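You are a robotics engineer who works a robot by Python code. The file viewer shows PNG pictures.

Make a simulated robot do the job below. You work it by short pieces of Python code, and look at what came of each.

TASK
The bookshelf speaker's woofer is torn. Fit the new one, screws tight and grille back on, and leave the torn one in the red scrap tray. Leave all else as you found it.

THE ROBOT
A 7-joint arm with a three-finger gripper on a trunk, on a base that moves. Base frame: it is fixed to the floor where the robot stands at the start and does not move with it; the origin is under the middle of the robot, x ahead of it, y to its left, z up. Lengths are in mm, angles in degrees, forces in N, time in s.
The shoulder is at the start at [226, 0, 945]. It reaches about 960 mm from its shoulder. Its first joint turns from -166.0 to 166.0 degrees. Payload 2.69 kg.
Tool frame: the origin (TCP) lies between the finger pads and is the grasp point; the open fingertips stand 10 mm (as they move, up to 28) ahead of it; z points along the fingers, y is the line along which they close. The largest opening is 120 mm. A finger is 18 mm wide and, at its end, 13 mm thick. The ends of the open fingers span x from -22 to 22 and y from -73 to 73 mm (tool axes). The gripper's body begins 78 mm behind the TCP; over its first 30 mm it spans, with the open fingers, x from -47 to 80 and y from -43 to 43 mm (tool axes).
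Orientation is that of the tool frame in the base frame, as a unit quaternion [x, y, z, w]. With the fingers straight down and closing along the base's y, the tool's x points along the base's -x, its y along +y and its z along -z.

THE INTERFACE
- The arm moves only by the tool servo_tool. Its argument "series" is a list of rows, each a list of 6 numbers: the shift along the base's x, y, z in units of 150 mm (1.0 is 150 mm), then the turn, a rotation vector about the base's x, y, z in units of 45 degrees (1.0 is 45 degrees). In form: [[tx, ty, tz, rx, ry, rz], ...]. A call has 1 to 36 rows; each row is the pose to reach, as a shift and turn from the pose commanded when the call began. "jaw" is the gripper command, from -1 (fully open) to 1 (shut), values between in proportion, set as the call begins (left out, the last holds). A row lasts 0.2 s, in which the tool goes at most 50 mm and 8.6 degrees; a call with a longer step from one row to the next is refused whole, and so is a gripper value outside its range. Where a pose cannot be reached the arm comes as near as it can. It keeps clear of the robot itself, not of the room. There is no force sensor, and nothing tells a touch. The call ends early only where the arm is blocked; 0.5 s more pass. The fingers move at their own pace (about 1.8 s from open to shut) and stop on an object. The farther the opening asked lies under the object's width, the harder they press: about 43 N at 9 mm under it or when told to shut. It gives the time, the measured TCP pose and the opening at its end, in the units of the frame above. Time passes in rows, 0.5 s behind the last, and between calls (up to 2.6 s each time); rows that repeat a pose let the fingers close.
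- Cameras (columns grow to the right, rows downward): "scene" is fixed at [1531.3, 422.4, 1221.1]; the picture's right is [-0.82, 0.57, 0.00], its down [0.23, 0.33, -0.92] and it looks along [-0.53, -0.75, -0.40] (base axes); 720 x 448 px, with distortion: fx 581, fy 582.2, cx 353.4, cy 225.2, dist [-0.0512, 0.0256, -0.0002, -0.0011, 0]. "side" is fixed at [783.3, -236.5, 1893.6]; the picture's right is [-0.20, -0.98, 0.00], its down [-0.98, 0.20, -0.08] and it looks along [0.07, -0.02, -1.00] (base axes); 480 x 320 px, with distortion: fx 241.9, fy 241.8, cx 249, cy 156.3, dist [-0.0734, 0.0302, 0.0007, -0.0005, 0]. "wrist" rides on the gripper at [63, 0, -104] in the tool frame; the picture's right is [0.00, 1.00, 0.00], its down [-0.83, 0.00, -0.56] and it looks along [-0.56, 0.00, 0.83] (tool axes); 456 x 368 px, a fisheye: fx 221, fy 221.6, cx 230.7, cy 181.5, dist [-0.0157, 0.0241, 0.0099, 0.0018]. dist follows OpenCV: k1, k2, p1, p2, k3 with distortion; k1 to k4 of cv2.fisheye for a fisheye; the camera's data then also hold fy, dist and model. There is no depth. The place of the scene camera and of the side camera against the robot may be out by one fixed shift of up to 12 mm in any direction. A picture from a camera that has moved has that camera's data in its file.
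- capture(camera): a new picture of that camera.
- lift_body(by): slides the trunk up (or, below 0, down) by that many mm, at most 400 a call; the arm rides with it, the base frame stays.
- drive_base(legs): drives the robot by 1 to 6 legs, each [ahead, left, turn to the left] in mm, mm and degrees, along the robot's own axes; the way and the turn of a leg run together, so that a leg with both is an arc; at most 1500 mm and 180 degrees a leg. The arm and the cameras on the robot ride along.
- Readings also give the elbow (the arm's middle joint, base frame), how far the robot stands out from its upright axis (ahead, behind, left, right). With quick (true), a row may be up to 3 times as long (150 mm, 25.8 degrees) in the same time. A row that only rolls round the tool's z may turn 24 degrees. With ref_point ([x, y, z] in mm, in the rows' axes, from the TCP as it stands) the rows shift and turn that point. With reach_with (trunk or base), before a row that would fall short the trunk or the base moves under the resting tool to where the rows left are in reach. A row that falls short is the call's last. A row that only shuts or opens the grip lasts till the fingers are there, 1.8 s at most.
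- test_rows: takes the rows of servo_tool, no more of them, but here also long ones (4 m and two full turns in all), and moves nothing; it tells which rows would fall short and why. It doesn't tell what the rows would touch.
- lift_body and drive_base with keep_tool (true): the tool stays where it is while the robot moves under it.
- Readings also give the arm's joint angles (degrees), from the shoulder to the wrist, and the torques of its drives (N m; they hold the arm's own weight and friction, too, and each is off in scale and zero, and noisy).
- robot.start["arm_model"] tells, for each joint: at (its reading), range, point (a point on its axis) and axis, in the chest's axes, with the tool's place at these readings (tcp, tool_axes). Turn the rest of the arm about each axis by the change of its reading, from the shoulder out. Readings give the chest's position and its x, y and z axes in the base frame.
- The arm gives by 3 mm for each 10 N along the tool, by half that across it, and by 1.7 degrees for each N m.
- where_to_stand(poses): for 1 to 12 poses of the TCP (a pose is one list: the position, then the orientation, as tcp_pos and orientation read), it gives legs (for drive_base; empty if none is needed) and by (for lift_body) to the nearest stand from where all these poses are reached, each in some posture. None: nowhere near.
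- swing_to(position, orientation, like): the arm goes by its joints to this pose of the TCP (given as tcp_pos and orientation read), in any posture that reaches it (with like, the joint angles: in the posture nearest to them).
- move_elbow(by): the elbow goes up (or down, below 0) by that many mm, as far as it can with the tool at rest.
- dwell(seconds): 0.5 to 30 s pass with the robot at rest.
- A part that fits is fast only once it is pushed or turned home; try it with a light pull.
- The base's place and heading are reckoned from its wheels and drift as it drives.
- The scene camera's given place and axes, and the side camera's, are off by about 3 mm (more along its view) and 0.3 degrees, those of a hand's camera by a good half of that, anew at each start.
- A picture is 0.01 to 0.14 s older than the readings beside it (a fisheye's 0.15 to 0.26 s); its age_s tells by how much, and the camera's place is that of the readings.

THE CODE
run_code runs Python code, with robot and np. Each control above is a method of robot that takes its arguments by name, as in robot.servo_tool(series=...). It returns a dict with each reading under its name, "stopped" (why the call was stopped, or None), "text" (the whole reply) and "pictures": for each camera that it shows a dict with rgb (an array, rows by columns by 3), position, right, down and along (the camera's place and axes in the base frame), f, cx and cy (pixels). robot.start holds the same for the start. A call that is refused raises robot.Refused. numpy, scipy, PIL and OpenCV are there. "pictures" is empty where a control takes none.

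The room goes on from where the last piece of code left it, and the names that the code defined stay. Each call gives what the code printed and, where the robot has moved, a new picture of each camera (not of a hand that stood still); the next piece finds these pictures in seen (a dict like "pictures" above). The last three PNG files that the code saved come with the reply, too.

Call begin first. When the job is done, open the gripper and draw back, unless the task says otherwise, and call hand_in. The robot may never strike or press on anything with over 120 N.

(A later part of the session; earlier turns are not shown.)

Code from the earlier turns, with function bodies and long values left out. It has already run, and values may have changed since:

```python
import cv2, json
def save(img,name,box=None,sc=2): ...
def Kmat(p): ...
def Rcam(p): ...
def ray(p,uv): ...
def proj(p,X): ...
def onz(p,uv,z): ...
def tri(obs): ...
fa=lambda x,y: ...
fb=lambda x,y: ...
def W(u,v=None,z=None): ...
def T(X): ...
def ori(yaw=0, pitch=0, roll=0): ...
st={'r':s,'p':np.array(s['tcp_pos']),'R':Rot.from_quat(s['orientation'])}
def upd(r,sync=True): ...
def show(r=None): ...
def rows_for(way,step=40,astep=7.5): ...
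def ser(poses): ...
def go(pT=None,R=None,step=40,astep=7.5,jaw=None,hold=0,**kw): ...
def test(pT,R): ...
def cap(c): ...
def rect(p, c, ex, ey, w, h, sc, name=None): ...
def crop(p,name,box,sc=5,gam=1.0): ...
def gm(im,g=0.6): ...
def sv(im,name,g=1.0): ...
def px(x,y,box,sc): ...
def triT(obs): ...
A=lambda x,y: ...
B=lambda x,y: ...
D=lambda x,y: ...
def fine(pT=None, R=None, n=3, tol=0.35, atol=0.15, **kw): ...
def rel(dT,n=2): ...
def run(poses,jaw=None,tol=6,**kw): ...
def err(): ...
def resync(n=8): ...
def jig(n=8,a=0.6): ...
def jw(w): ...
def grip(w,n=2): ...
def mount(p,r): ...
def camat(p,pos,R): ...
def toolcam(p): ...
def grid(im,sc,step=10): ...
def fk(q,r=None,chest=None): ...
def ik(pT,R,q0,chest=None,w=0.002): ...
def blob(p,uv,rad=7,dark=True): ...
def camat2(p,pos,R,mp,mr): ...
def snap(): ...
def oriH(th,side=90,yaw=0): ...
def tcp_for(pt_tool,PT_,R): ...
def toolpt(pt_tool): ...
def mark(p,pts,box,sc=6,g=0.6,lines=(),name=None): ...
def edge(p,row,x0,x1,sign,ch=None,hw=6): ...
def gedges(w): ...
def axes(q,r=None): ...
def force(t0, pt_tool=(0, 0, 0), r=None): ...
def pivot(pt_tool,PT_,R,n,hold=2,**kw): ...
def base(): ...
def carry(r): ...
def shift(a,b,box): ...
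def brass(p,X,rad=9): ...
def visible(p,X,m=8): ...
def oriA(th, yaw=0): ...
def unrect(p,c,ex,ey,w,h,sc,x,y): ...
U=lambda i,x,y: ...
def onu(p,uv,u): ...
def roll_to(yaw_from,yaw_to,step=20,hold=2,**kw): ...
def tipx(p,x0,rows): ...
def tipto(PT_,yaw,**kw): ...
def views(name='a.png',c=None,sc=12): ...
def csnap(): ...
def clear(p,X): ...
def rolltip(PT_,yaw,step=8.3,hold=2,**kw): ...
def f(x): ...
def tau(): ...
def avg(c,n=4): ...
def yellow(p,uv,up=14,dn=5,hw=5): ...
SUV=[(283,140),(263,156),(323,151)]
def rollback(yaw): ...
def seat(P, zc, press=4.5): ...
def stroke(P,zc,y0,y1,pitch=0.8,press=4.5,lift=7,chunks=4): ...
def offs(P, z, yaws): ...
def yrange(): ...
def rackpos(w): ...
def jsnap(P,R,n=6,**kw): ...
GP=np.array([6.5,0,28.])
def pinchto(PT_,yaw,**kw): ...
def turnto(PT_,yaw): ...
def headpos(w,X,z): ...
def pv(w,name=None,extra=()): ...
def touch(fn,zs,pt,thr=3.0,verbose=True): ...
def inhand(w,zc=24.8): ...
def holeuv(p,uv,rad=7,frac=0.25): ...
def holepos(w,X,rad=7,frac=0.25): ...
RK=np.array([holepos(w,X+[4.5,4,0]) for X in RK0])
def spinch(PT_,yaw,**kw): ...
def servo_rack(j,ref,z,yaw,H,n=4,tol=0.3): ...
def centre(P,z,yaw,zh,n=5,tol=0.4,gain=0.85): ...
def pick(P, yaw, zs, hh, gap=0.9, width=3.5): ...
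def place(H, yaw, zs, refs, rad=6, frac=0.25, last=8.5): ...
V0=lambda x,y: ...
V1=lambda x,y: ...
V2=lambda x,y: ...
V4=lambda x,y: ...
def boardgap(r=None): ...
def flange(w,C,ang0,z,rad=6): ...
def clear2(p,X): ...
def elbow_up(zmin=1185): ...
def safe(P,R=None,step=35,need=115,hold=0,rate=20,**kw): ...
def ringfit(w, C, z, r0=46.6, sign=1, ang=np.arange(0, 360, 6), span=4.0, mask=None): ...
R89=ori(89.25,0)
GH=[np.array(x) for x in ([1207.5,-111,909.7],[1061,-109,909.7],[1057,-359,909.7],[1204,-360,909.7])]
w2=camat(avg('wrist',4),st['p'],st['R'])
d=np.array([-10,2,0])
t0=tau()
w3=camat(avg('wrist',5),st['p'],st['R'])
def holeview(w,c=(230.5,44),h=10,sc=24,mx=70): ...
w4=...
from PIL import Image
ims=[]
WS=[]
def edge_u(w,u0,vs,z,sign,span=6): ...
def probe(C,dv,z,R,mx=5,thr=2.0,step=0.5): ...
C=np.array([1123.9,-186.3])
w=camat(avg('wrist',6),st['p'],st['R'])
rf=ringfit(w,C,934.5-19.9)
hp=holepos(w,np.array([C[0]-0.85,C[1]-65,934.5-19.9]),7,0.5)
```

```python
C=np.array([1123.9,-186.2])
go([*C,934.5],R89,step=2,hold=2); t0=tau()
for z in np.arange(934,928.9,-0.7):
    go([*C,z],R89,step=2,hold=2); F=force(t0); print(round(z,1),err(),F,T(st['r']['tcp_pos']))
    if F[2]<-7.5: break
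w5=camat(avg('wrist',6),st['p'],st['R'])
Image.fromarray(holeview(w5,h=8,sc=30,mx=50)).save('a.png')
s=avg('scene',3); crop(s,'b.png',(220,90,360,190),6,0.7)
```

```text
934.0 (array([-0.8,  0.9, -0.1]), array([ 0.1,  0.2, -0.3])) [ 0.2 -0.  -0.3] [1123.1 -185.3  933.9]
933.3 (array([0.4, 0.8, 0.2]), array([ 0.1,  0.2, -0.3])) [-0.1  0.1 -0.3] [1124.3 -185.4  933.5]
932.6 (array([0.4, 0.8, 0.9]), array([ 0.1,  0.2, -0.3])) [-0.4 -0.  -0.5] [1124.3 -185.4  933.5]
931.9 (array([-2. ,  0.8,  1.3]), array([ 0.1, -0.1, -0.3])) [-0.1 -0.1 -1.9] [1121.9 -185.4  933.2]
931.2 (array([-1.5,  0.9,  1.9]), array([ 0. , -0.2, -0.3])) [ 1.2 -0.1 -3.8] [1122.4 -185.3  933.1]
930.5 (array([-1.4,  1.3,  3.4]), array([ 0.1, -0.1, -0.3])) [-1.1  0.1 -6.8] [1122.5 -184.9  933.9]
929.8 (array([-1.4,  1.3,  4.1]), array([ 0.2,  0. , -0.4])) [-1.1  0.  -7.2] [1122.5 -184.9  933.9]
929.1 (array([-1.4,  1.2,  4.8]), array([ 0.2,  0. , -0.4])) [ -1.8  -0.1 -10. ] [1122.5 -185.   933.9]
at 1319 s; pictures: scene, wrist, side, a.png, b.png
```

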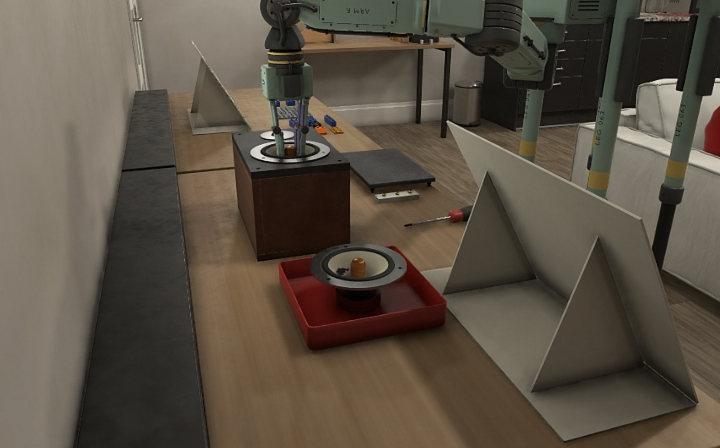

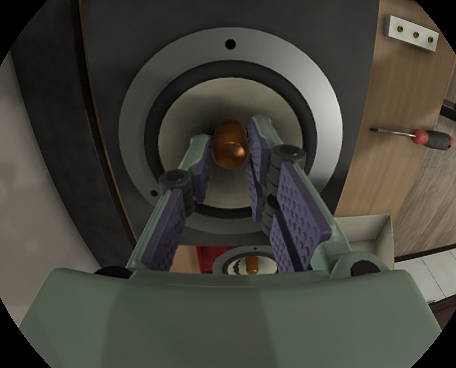

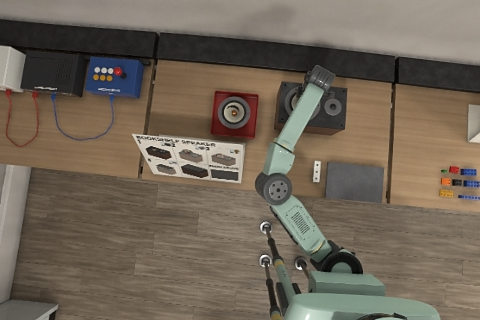

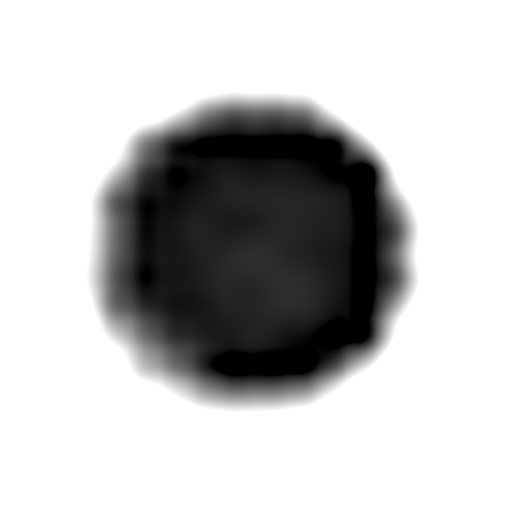

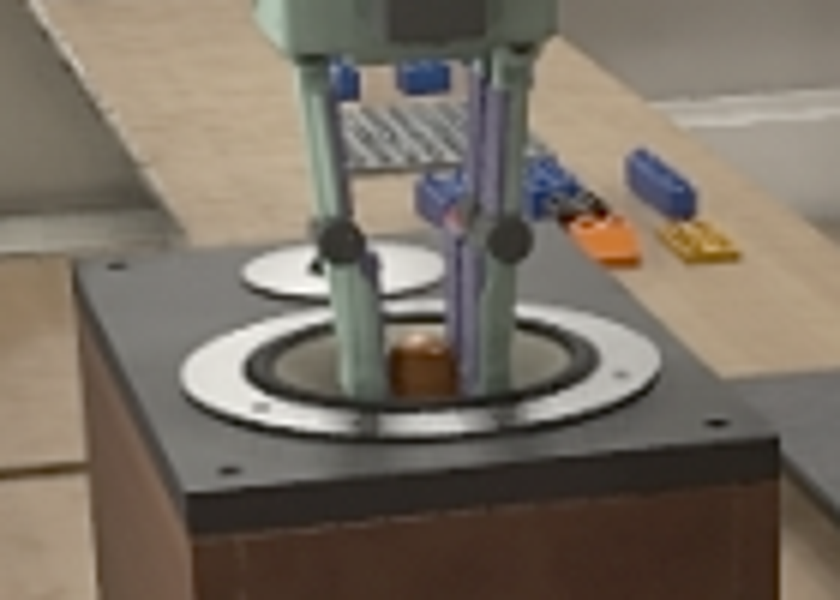

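```python
go([*C,930.2],R89,step=2,hold=1)
r=run([(W([*C,930.2]),R89)]*2+[(W([*C,930.8]),R89)]*3,jaw=jw(28.5),tol=8); show(); print(force(t0))
go([*C,936],R89,step=1.5,hold=1); show(); print(force(t0))
go([*C,975],R89,step=8,hold=1); jig(6); show()
w6=camat(avg('wrist',4),st['p'],st['R']); print(ringfit(w6,C,912.8))
```

```text
t 1321.3 T [1123.6 -186.4  930.1] ypr [88.7  0.2  0. ] grip 28.6 stopped None
   q [-48.7, 108.3, 93.1, 74.0, 71.6, 92.2, 66.6] tau [-0.49, 27.74, -7.46, -3.29, -0.17, 0.47, -0.06] elbowT [ 782.5  -68.8 1146.2]
[-1.5  0.3 -8.7]
t 1322.5 T [1124.2 -186.1  936.4] ypr [88.7  0.2  0. ] grip 28.6 stopped None
   q [-48.7, 108.6, 92.9, 73.8, 71.3, 92.6, 66.7] tau [0.59, 29.5, -7.63, -3.66, -0.06, 0.18, -0.05] elbowT [ 781.4  -66.7 1146.6]
[-0.2  0.2 -7.4]
resync [-0.5  0.3 -0.3] [ 0.2  0.  -0.4]
t 1326.9 T [1124.  -184.8  975.4] ypr [88.7  0.2  0. ] grip 28.6 stopped None
   q [-47.7, 111.3, 91.0, 70.5, 69.6, 96.2, 68.1] tau [0.71, 28.17, -7.55, -3.71, -0.08, 0.13, -0.07] elbowT [ 782.1  -73.4 1161.3]
(array([1122.8, -187.1,   46.4]), 49, np.float64(0.1))
at 1327 s; pictures: scene, wrist, side
```

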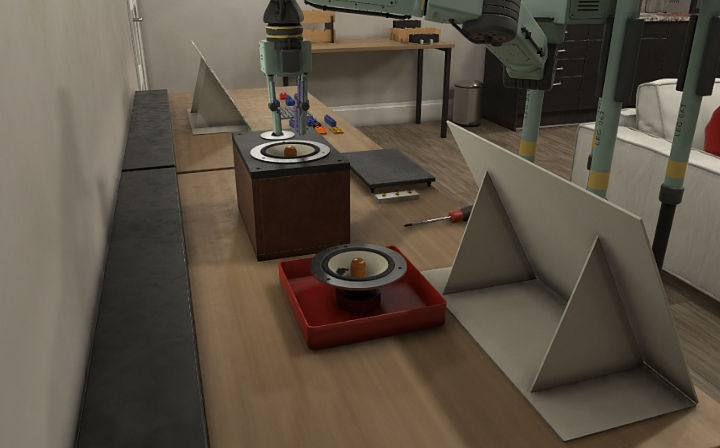

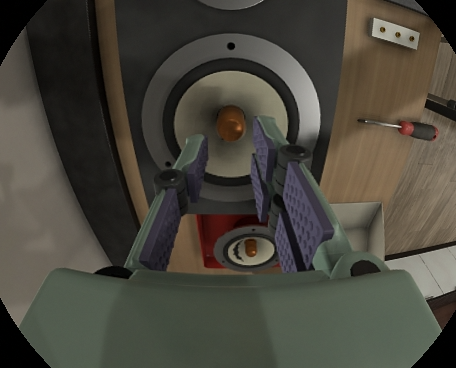

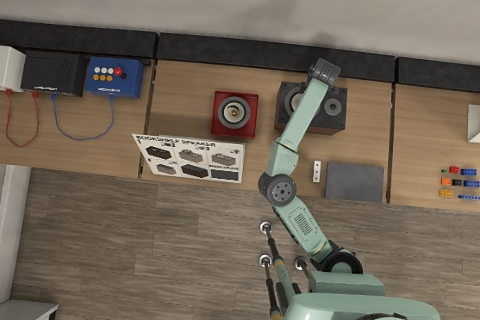

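```python
C=np.array([1123.0,-187.0])
FH=[np.array([C[0]+65*np.cos(a),C[1]+65*np.sin(a),913.0]) for a in np.radians([-90.75,29.25,149.25])]
ims=[];HP=[]
for X in FH:
    P=X+[0.8,63,0]; P[2]=958
    go([P[0],P[1],965],R89,step=25); go(P,R89,step=5,hold=3)
    w=camat(avg('wrist',6),st['p'],st['R']); uv=holeuv(w,proj(w,W(X)),7,0.5); hp=T(onz(w,uv,913.0)); HP.append(hp); print(X,uv,hp,err())
    ims.append(holeview(w,uv,h=8,sc=20,mx=50))
Image.fromarray(np.hstack(ims)).save('a.png')
crop(w6,'b.png',(140,30,322,200),5,0.8)
```

```text
[1122.1 -252.   913. ] [229.9  49.9] [1122.2 -252.1  913. ] (array([-0.5,  0.6,  1.2]), array([0.2, 0.1, 0.1]))
[1179.7 -155.2  913. ] [230.6  49.8] [1179.4 -155.5  913. ] (array([ 0.1, -0.3,  0.5]), array([0.1, 0.1, 0. ]))
[1067.1 -153.8  913. ] [229.  48.] [1067.8 -155.3  913. ] (array([-0.9,  1.2,  0.9]), array([0.1, 0.2, 0.2]))
at 1334 s; pictures: scene, wrist, side, a.png, b.png
```

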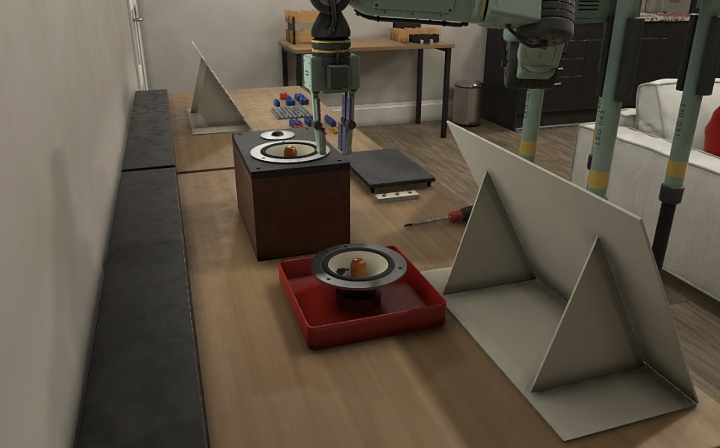

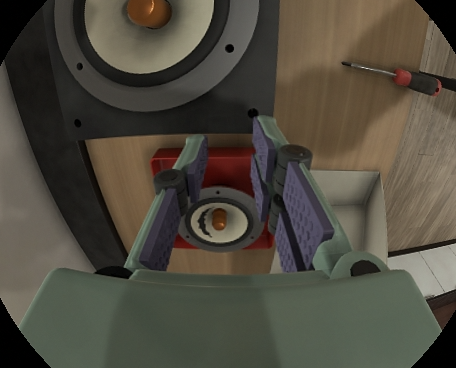

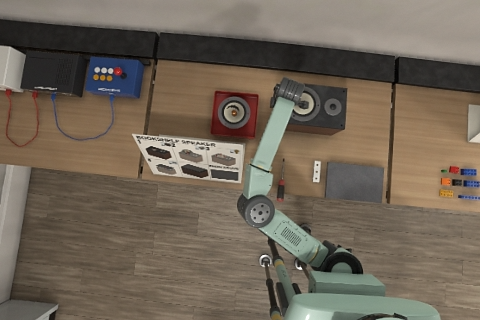

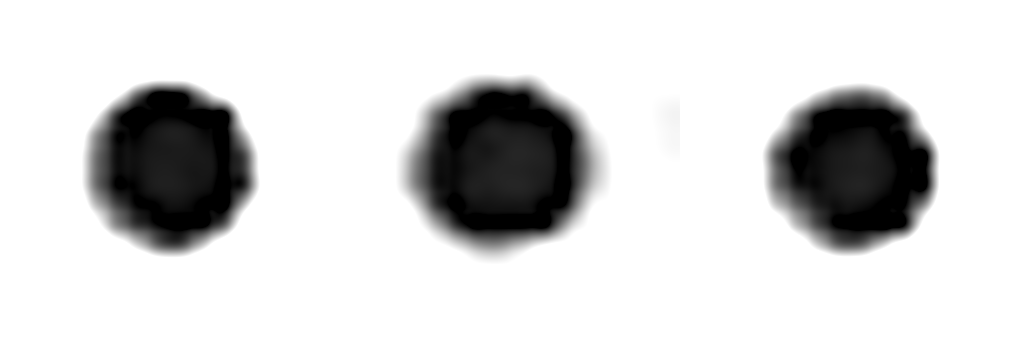

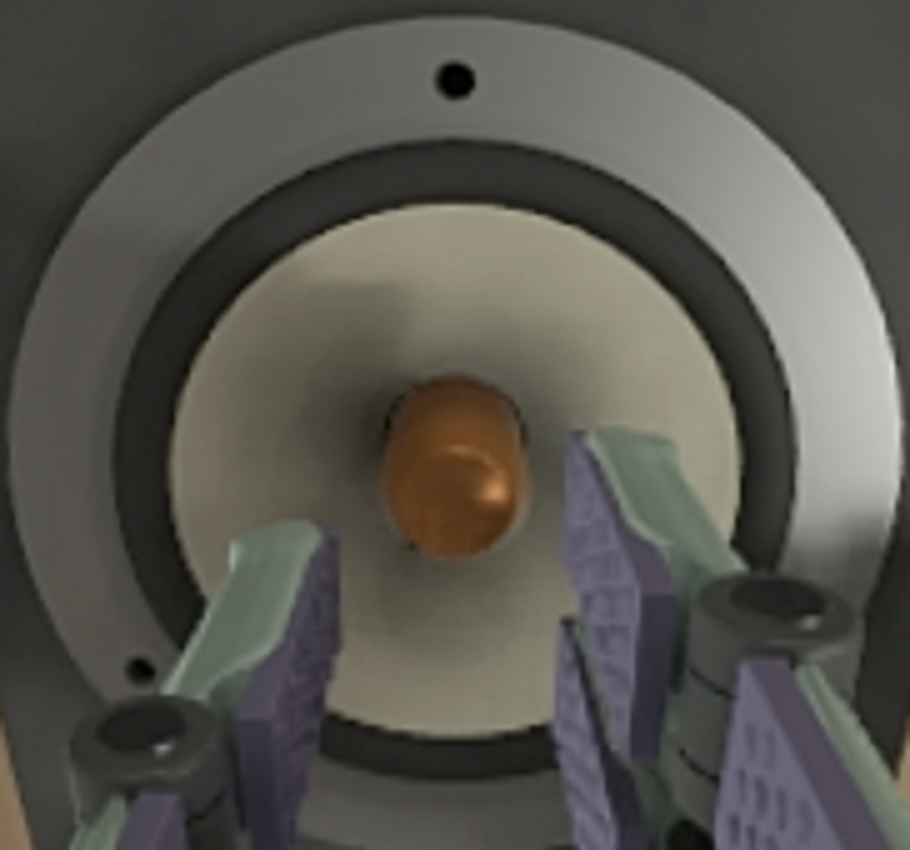

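```python
go([1068,-100,985],R89,step=20,jaw=jw(14))
R90=ori(90,0)
go([900,-280,985],R90,step=35); show(); print(boardgap())
print(test([861,-305.5,800],R90))
go([861,-300,860],R90,step=30); go([861,-285,815],R90,step=20,hold=2); jig(6); show(); st['yaw']=90
w=csnap()
crop(w,'a.png',(150,40,310,180),5,0.7)
for X in RK: print(proj(w,W(X+[-9,2,1])))
```

```text
t 1336.5 T [ 900.4 -279.6  987.1] ypr [89.9 -0.1  0.2] grip 13.9 stopped None
   q [-69.6, 109.6, 69.0, 121.4, 62.1, 96.5, 33.7] tau [0.69, 17.36, -6.97, -4.89, -0.19, 0.21, -0.04] elbowT [ 674.1    0.7 1163.3]
[293, 277, 315]
every row is in reach
resync [-1.8  1.4 -0.1] [0.  0.  0.4]
t 1342.4 T [ 859.3 -284.4  814.8] ypr [90.4 -0.   0. ] grip 13.9 stopped None
   q [-71.7, 100.2, 90.5, 137.2, 83.3, 82.2, 25.2] tau [0.35, 17.56, -7.11, -1.2, -0.09, 0.05, -0.03] elbowT [ 676.3   21.6 1097.7]
[280.8 100.3]
[239.7  97.7]
[197.9  97.1]
at 1342 s; pictures: scene, wrist, side, a.png
```

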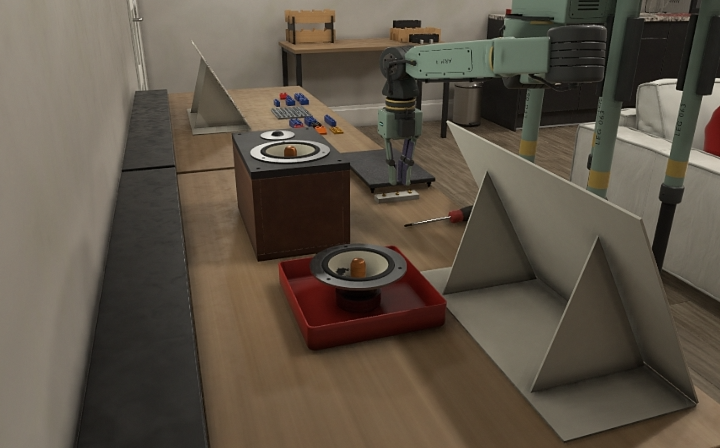

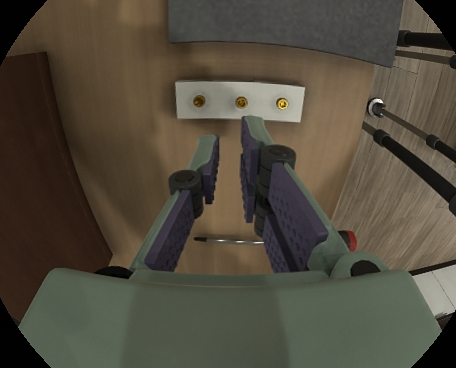

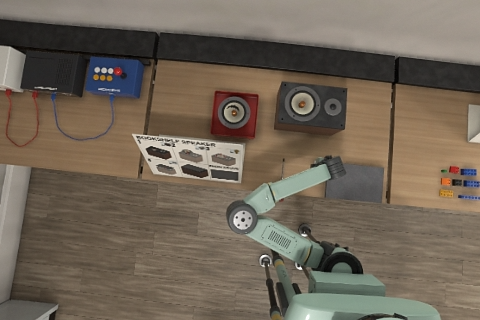

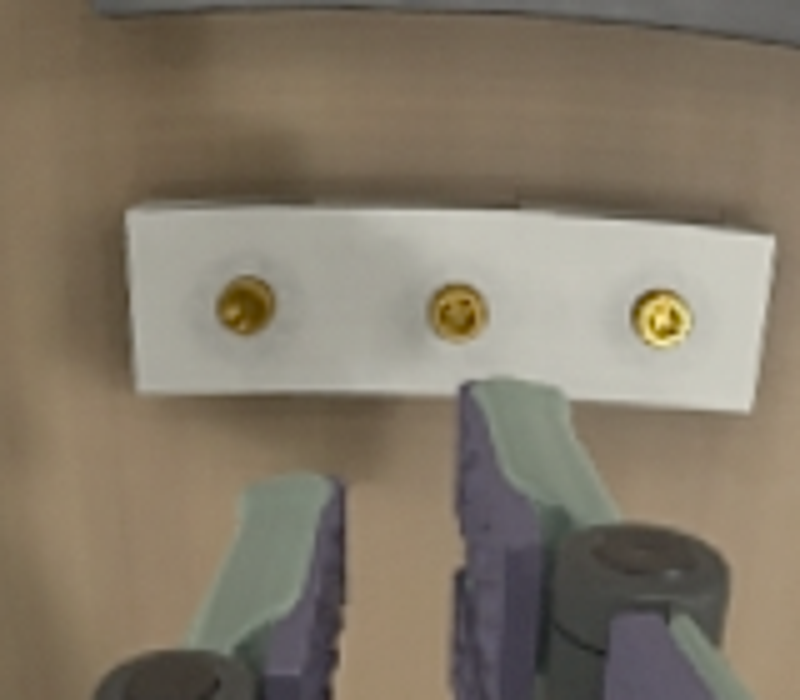

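```python
RS=np.array([headpos(w,X+[-10,4,1],753.5) for X in RK]); print(RS)
P=RS[2].copy()
pinchto([P[0],P[1],775],90,step=15,hold=1)
P,zc=pick(P,90,750.7,2.0,gap=0.35); show()
```

```text
[[ 819.3 -307.3  753.5]
 [ 851.  -306.7  753.5]
 [ 883.2 -307.9  753.5]]
  z 763.7 miss [0.12, 0.85]
  z 763.7 miss [-0.15, -0.14]
  z 758.7 miss [0.79, -0.95]
  z 758.7 miss [-0.2, -0.6]
  z 758.7 miss [-0.21, -0.58]
  z 758.7 miss [0.18, 0.83]
  z 758.7 miss [-0.58, 0.21]
touch 750.3000000000003 [-0.  -0.5 -2.9] surface 751.5
  z 751.9 miss [0.25, -0.7]
  z 751.9 miss [0.58, 0.35]
  z 751.9 miss [-0.63, -0.35]
  z 751.9 miss [-0.27, 0.62]
  z 751.9 miss [0.29, -0.26]
grip 8.9 [0.  0.1 0.3]
  lift 2.5 8.9 [ 0.1 -0.  -0.3]
  lift 4.5 8.9 [ 0.1  0.  -0.5]
  lift 8 8.9 [ 0.1  0.1 -0.7]
in hand [ 7.9 -0.1 24.8]
t 1366.8 T [ 884.5 -301.6  787.3] ypr [89.9 -0.1 -0.1] grip 8.9 stopped None
   q [-65.8, 98.5, 95.3, 133.1, 87.3, 80.3, 24.1] tau [0.72, 17.63, -7.19, -1.32, -0.07, 0.09, -0.1] elbowT [ 705.6    7.9 1079.9]
at 1367 s; pictures: scene, wrist, side, a.png
```

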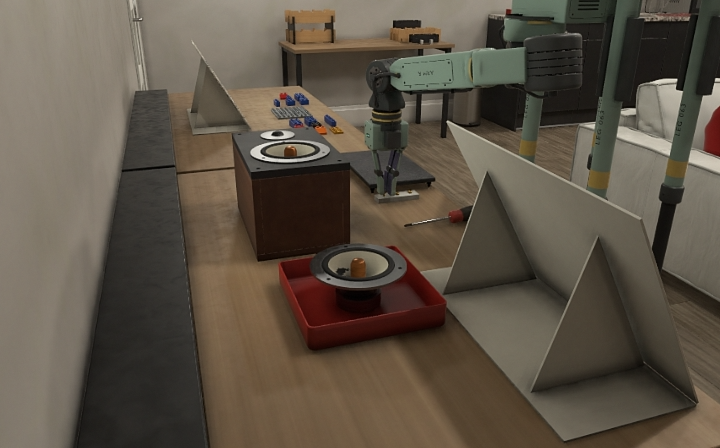

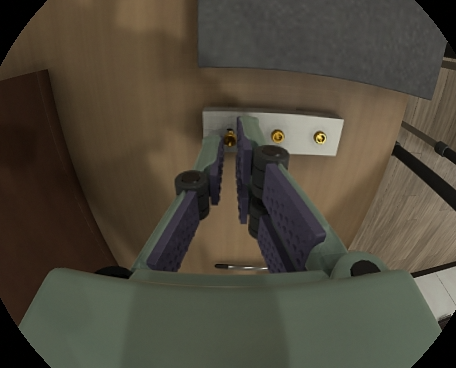

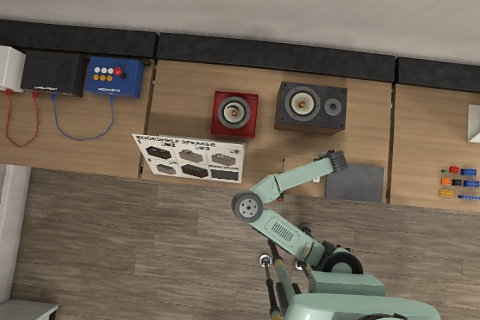

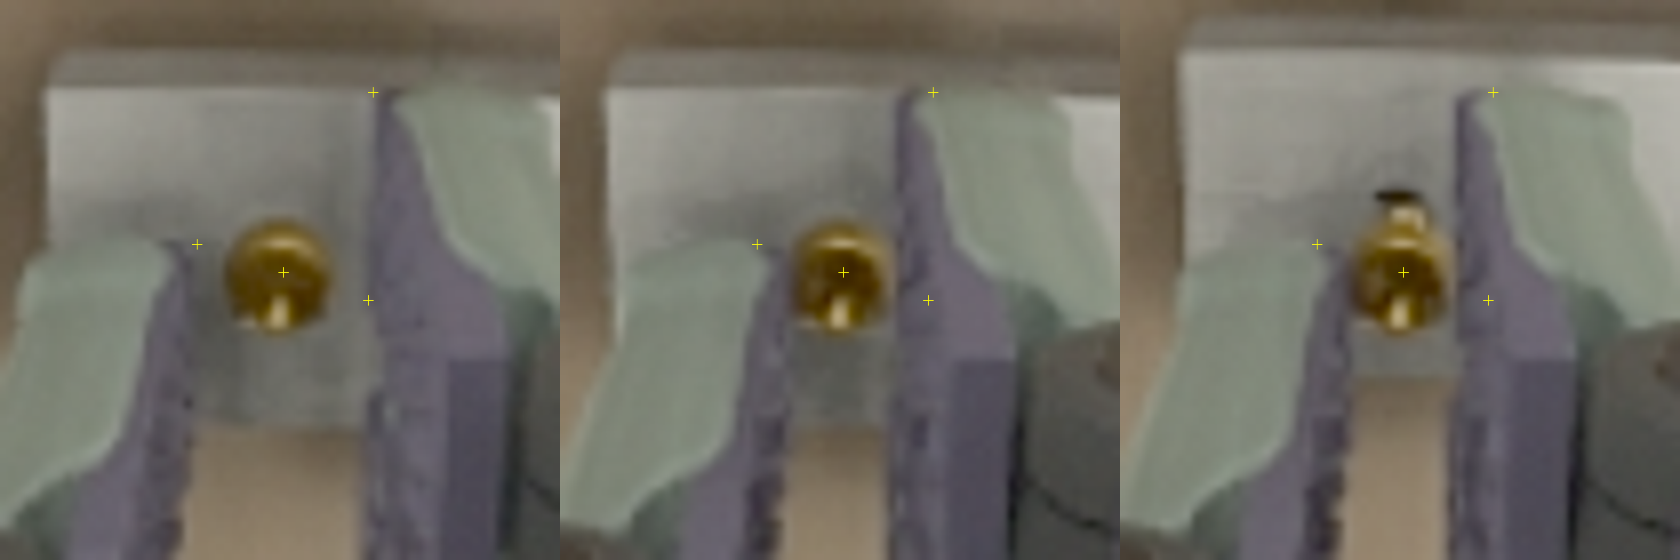

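```python
SOFF=np.array([6.8,-0.2,28.])
pinchto([P[0],P[1],800],90,step=12); pinchto([P[0],P[1]+10,960],90,step=30); st['yaw']=90
turnto([1122.2,-252.1,960],239.3); pinchto([1122.2,-252.1,945],239.3,step=10,hold=2); jig(6); show()
spinch([1122.2,-252.1,935],239.3,hold=3); w=csnap()
print(holepos(w,FH[0],6,0.4), ringfit(w,C,912.8), inhand(w)); pv(w,'a.png')
```

```text
resync [ 1.1 -0.4  1. ] [-0.  -0.2 -0.4]
t 1378.3 T [1120.4 -257.3  974.7] ypr [-121.1   -0.1    0.1] grip 8.9 stopped None
   q [-43.2, 112.8, 91.9, 74.8, 67.5, 94.2, -90.4] tau [0.51, 27.98, -7.67, -3.88, -0.06, 0.05, -0.07] elbowT [ 799.   -96.8 1168.6]
[1122.6 -250.4  913. ] (array([1123.3, -185.1,   46.5]), 45, np.float64(0.05)) [ 7.6 -0.1 24.8]
at 1379 s; pictures: scene, wrist, side, a.png
```

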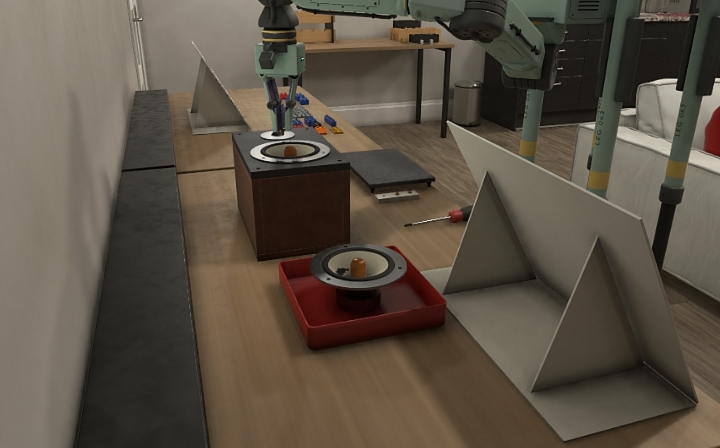

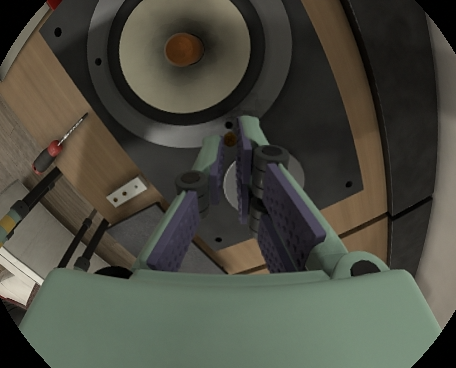

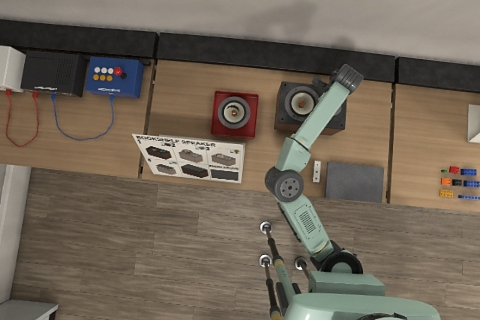

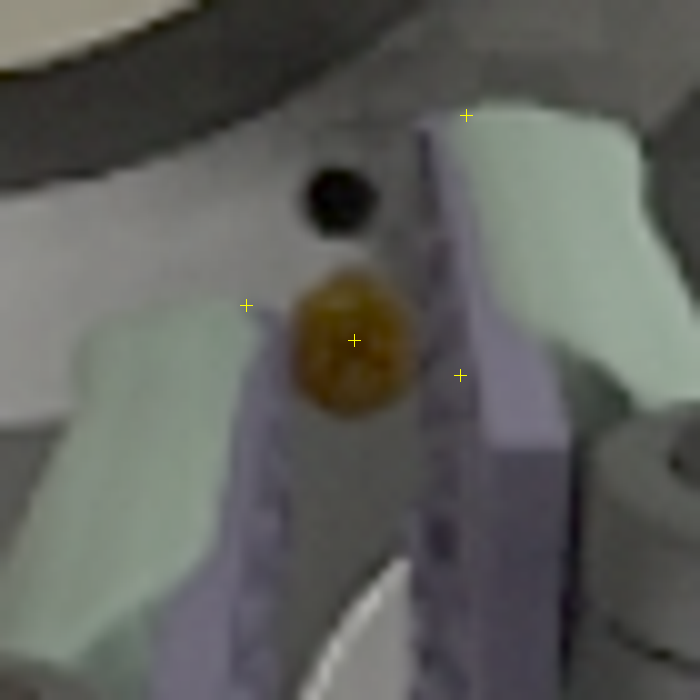

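```python
def place2(H,yaw,zs,Cc,last=8.5):
    H=np.array(H,float); H[2]=zs; Cc=np.array(Cc,float); rels=[]
    for i in range(5):
        spinch([H[0],H[1],zs+22],yaw,hold=3); w=camat(avg('wrist',2),st['p'],st['R']); h=holepos(w,H,6,0.4); e=h-H; rf=ringfit(w,Cc+e[:2],zs-0.2); Cc=rf[0][:2].copy(); rels.append(Cc-h[:2]); H[:2]=h[:2]
        print('  high miss',e[:2].round(2).tolist(),'rel',rels[-1].round(2).tolist(),round(float(np.linalg.norm(rels[-1])),2),rf[0][2])
        if np.linalg.norm(e[:2])<0.8 and i>0: break
    rel=np.mean(rels,0); i1=pv(w)
    for i in range(6):
        spinch([H[0],H[1],zs+last],yaw,hold=3); w=csnap(); rf=ringfit(w,H[:2]+rel,zs-0.2); e=rf[0][:2]-rel-H[:2]; print('  low miss',e.round(2).tolist(),rf[0][2])
        if np.linalg.norm(e)<0.35: break
        H[:2]+=0.7*e
    i2=pv(w); ts=[]; F=np.zeros(3)
    for z in np.arange(zs+7.7,zs-1.5,-0.7):
        spinch([H[0],H[1],z],yaw,hold=3)
        if len(ts)<2: ts.append(tau()); continue
        F=force(np.mean(ts,0),GP); w=csnap(); e=ringfit(w,H[:2]+rel,zs-0.2)[0][:2]-rel-H[:2]; print('   ',round(z-zs,1),F,e.round(2).tolist())
        if F[2]<-2.5: break
    zc=z-F[2]/2.4; print('stop at',round(zc-zs,1),'above the surface')
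    w=csnap(); print('in hand',inhand(w)); sv(np.hstack([cv2.resize(i,(560,560)) for i in (i1,i2,pv(w))]),'a.png')
    return H,zc
H,zc=place2([1122.6,-250.4,0],239.3,913.3,[1123.3,-185.1])
s=avg('scene',3); crop(s,'b.png',(245,110,335,170),9,0.7)
```

```text
high miss [-0.37, -1.19] rel [0.81, 66.24] 66.25 46.6
  high miss [0.08, 0.43] rel [0.65, 65.63] 65.63 46.57
  low miss [0.34, 0.01] 46.5
    6.3 [ 1.2 -1.6  0.1] [0.03, -0.34]
    5.6 [ 1.5 -1.7 -0.3] [0.17, -0.44]
    4.9 [ 4.  -1.3  0.2] [0.09, -0.73]
    4.2 [-0.  -1.2  0.5] [0.23, -0.8]
    3.5 [-0.1 -1.1  0.1] [0.36, -0.89]
    2.8 [ 3.6 -0.8 -2.6] [0.49, -0.94]
stop at 3.9 above the surface
in hand [ 7.5 -0.1 24.8]
at 1389 s; pictures: scene, wrist, side, a.png, b.png
```

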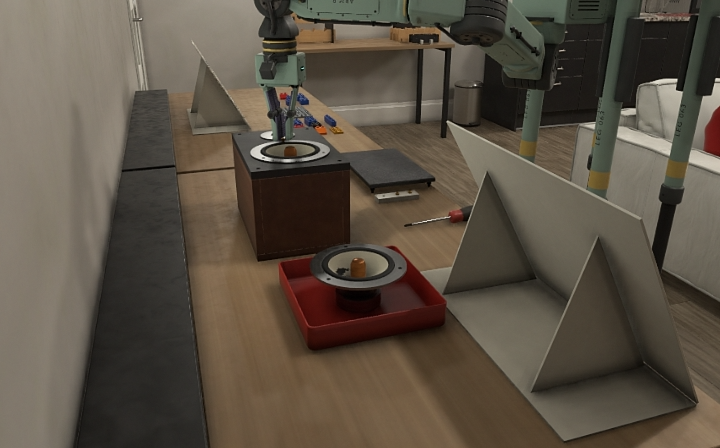

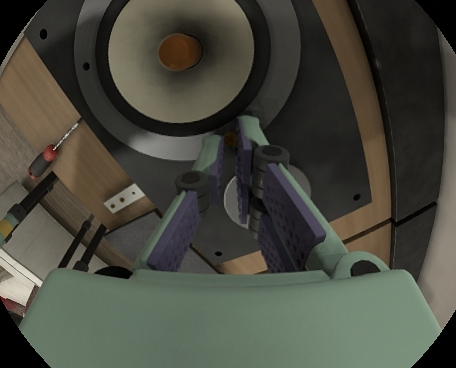

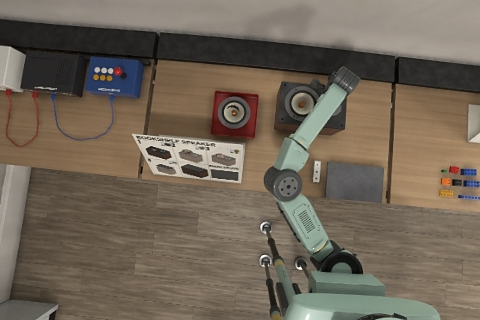

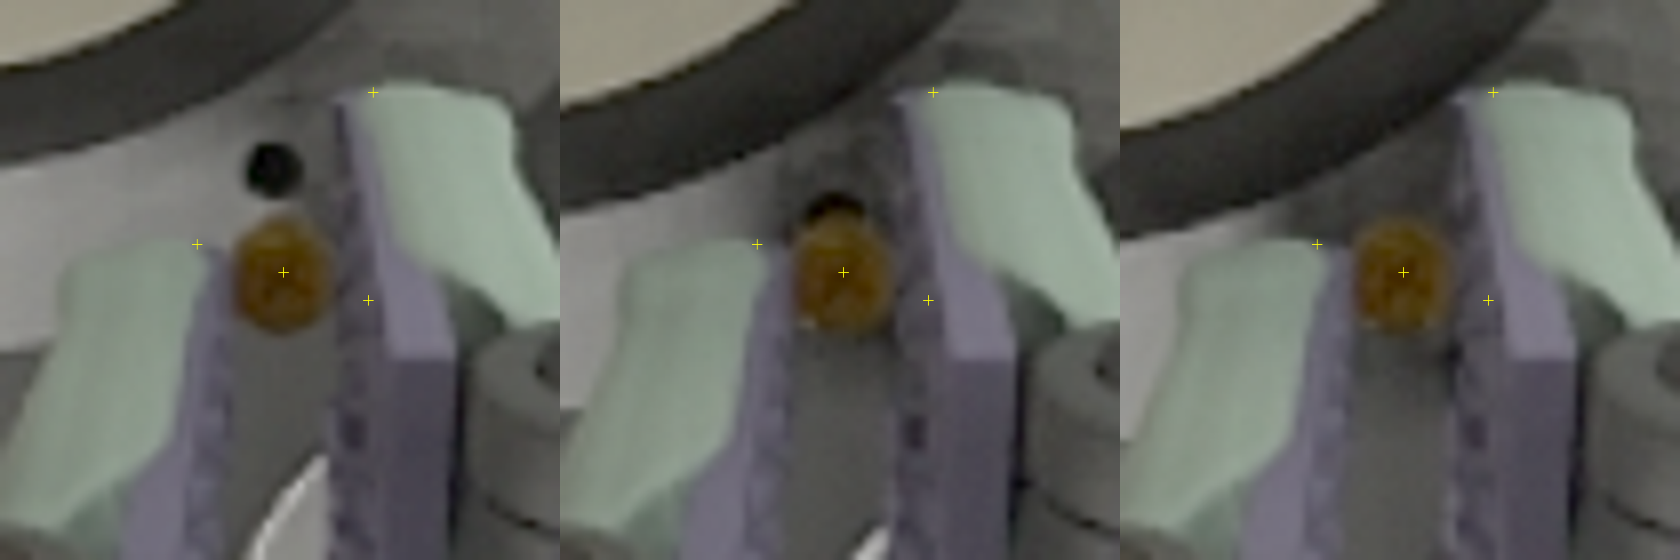

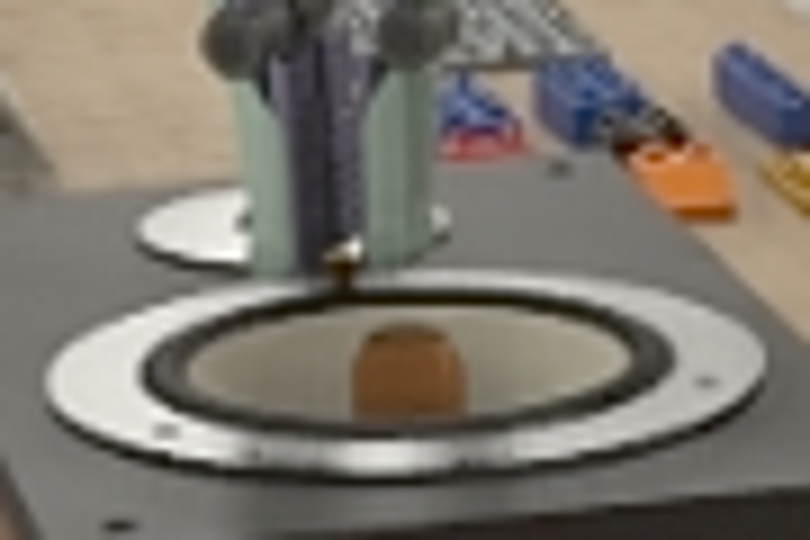

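```python
zs=913.3; yaw=239.3
spinch([H[0],H[1],zs+4.6],yaw,hold=3); spinch([H[0],H[1],zs+4.3],yaw,hold=3); tb=tau()
rel=np.array([0.73,65.9])
for dd in [(0,0),(0.3,-0.5),(-0.3,-0.5),(-0.6,0),(-0.3,0.5),(0.3,0.5),(0.6,0),(0,-0.3)]:
    spinch([H[0]+dd[0],H[1]+dd[1],zs+2.5],yaw,hold=3); w=csnap(); rf=ringfit(w,H[:2]+rel,zs-0.2)
    print(dd,force(tb,GP),(rf[0][:2]-rel-H[:2]).round(2).tolist(),rf[0][2],err()[0])
```

```text
(0, 0) [ 0.1 -0.1 -5. ] [0.54, -0.92] 46.03 [-0.6  0.5  0.7]
(0.3, -0.5) [-0.3 -1.6 -5.1] [0.89, -1.48] 45.98 [-1.   1.   0.6]
(-0.3, -0.5) [-0.4 -1.7 -4.6] [0.31, -1.46] 45.97 [-0.4  0.9  0.6]
(-0.6, 0) [-3.5 -0.6 -2.1] [-0.01, -0.96] 46.0 [-0.1  0.5  0.6]
(-0.3, 0.5) [-2.9  0.7 -4.4] [0.17, -0.43] 46.03 [-0.5 -0.   0.6]
(0.3, 0.5) [-0.4  0.2 -4.6] [0.82, -0.41] 46.02 [-1.  -0.1  0.6]
(0.6, 0) [-0.4 -1.8 -4.8] [1.21, -0.92] 45.99 [-1.3  0.4  0.6]
(0, -0.3) [-0.3 -1.8 -5. ] [0.61, -1.23] 45.99 [-0.7  0.7  0.6]
at 1398 s; pictures: scene, wrist, side
```

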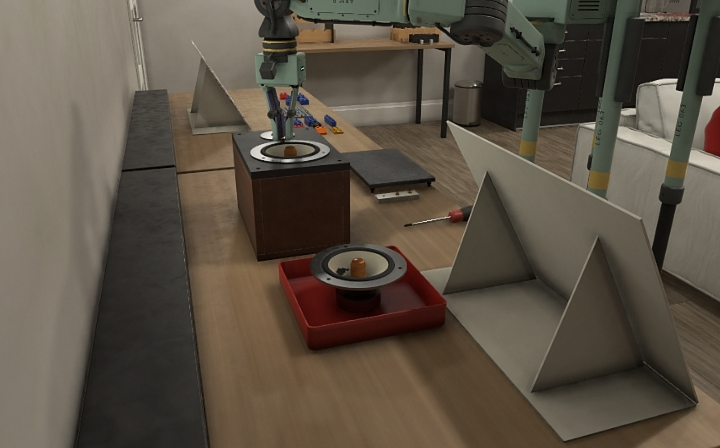

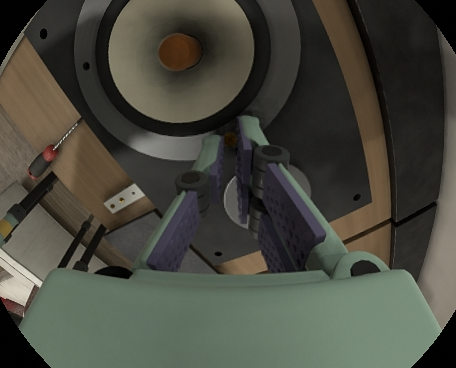

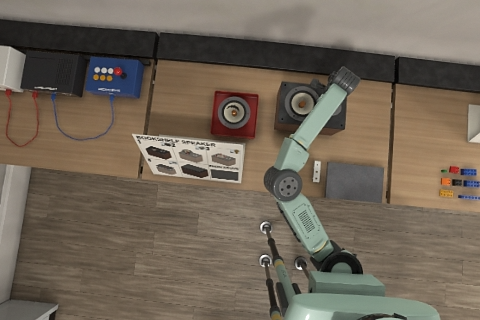

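```python
spinch([H[0]+0.2,H[1]-0.2,zs+3.8],yaw,hold=3); print(force(tb,GP)); i1=pv(csnap())
grip(14,5); i2=pv(csnap())
spinch([H[0],H[1],zs+12],yaw,hold=2,step=2); i3=pv(csnap())
spinch([H[0],H[1],zs+45],yaw,hold=2,step=10)
sv(np.hstack([cv2.resize(i,(560,560)) for i in (i1,i2,i3)]),'a.png')
s=avg('scene',6); crop(s,'b.png',(245,120,335,170),12,0.7)
print(yellow(s,SUV[0]))
```

```text
[-0.4 -1.7 -2.6]
[282.6 130.4 756.7]
at 1403 s; pictures: scene, wrist, side, a.png, b.png
```

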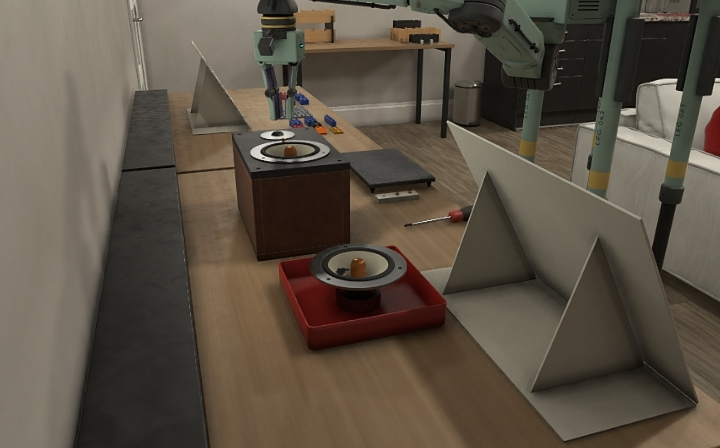

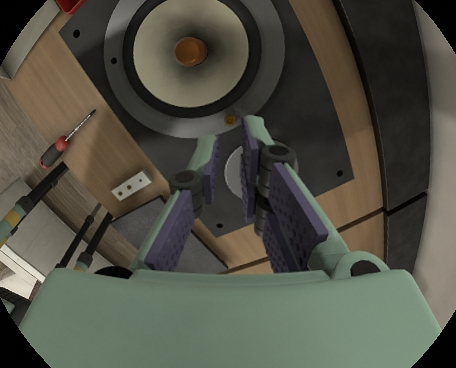

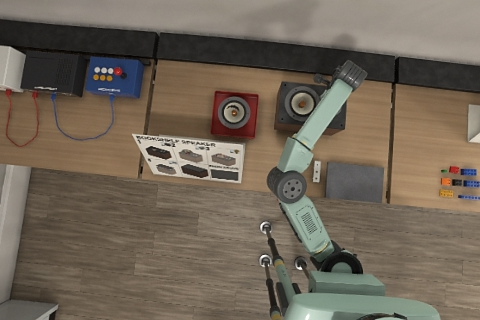

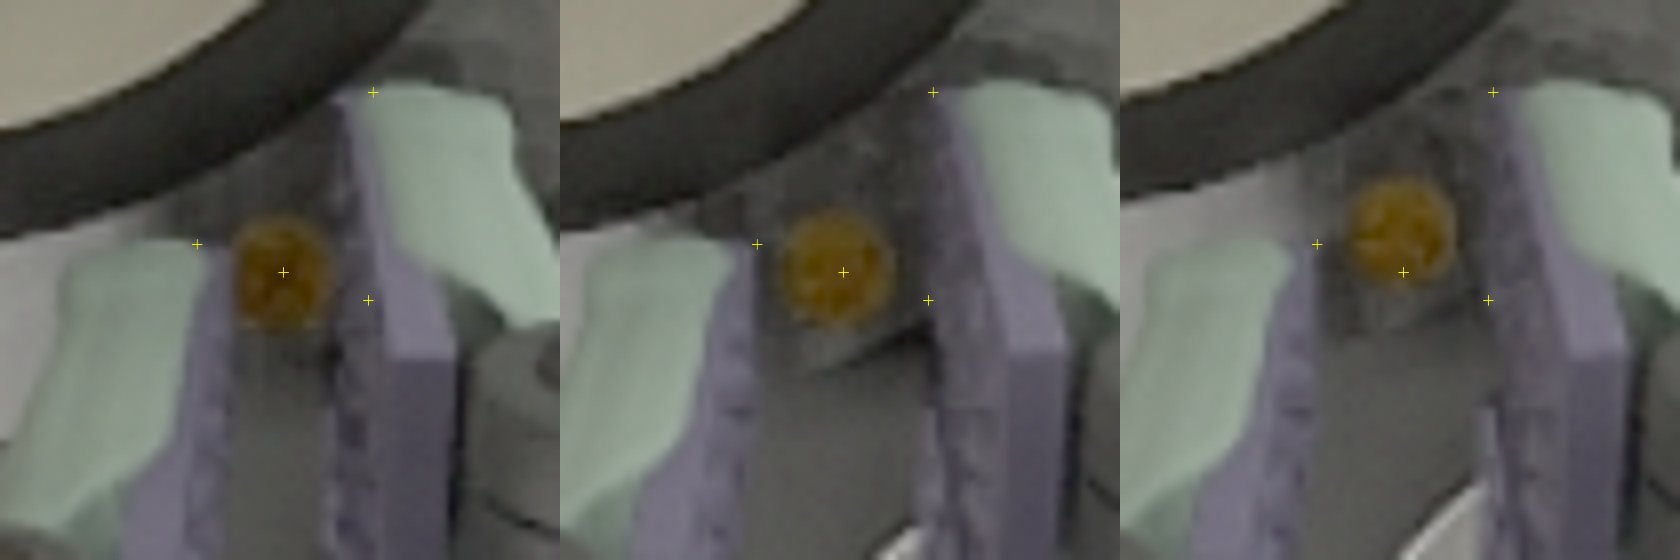

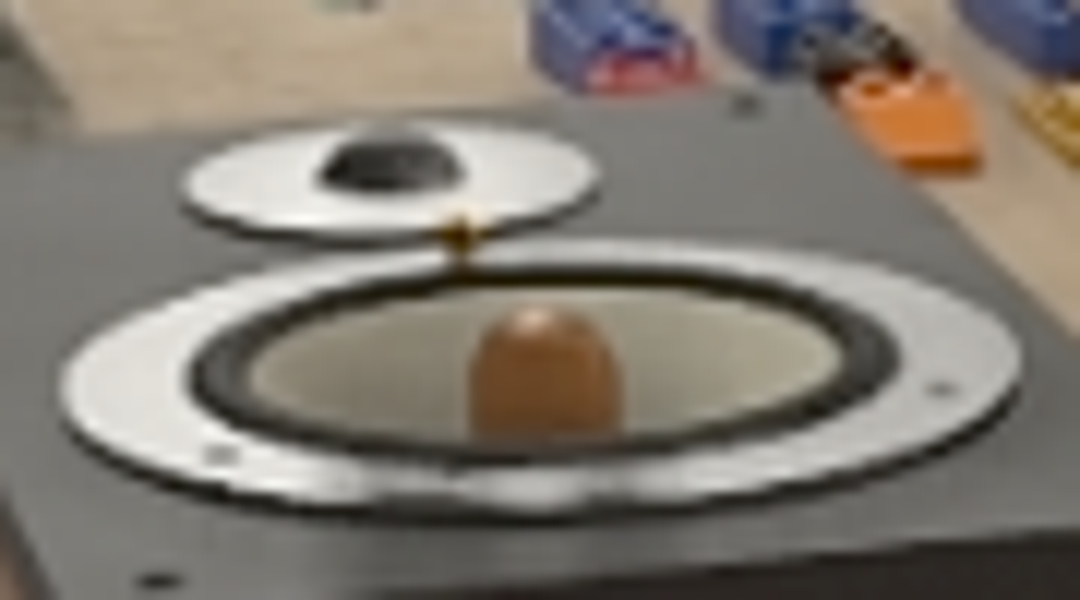

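```python
print(yellow(s,SUV[0],up=5))
HS=[H.copy()]
st['yaw']=239.3
turnto([900,-300,960],90); pinchto([851,-306.7,800],90,step=30); pinchto([851,-306.7,778],90,step=10,hold=2); jig(6); show()
P=RS[1].copy()
P,zc=pick(P,90,751.0,2.0,gap=0.2); show()
```

```text
[283.1 139.6 215.8]
resync [-0.3 -0.6 -0.7] [-0.1 -0.1  0.1]
t 1413.5 T [ 850.5 -300.4  805. ] ypr [90.1 -0.1 -0.1] grip 13.8 stopped None
   q [-69.6, 93.9, 89.6, 139.0, 87.3, 87.3, 21.1] tau [0.74, 16.72, -6.5, -1.39, -0.05, 0.04, -0.04] elbowT [ 690.7   19.6 1057.8]
  z 764.0 miss [1.11, -0.94]
  z 764.0 miss [0.16, -0.72]
  z 759.0 miss [0.22, -0.99]
  z 759.0 miss [-0.79, -0.85]
  z 759.0 miss [0.8, 0.35]
  z 759.0 miss [-0.32, 0.67]
  z 759.0 miss [0.71, 0.76]
touch 753.8000000000001 [ 0.6 -0.4 -3.1] surface 755.1
  z 755.3 miss [-0.75, -2.36]
  z 755.3 miss [-0.1, -0.46]
grip 3.3 [ 0.1 -0.  -0.5]
  lift 2.5 3.3 [-0.1  0.  -0.3]
  lift 4.5 3.3 [ 0.  -0.   0.3]
  lift 8 3.3 [ 0.1 -0.1 -0. ]
in hand [ 9.7 -0.7 24.8]
t 1430.6 T [ 851.7 -303.7  791. ] ypr [90.1 -0.   0. ] grip 3.3 stopped None
   q [-68.6, 93.3, 92.0, 138.8, 89.3, 86.3, 20.4] tau [0.5, 17.04, -6.75, -0.67, -0.08, 0.03, -0.06] elbowT [ 693.9   14.9 1049.5]
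at 1431 s; pictures: scene, wrist, side, a.png
```

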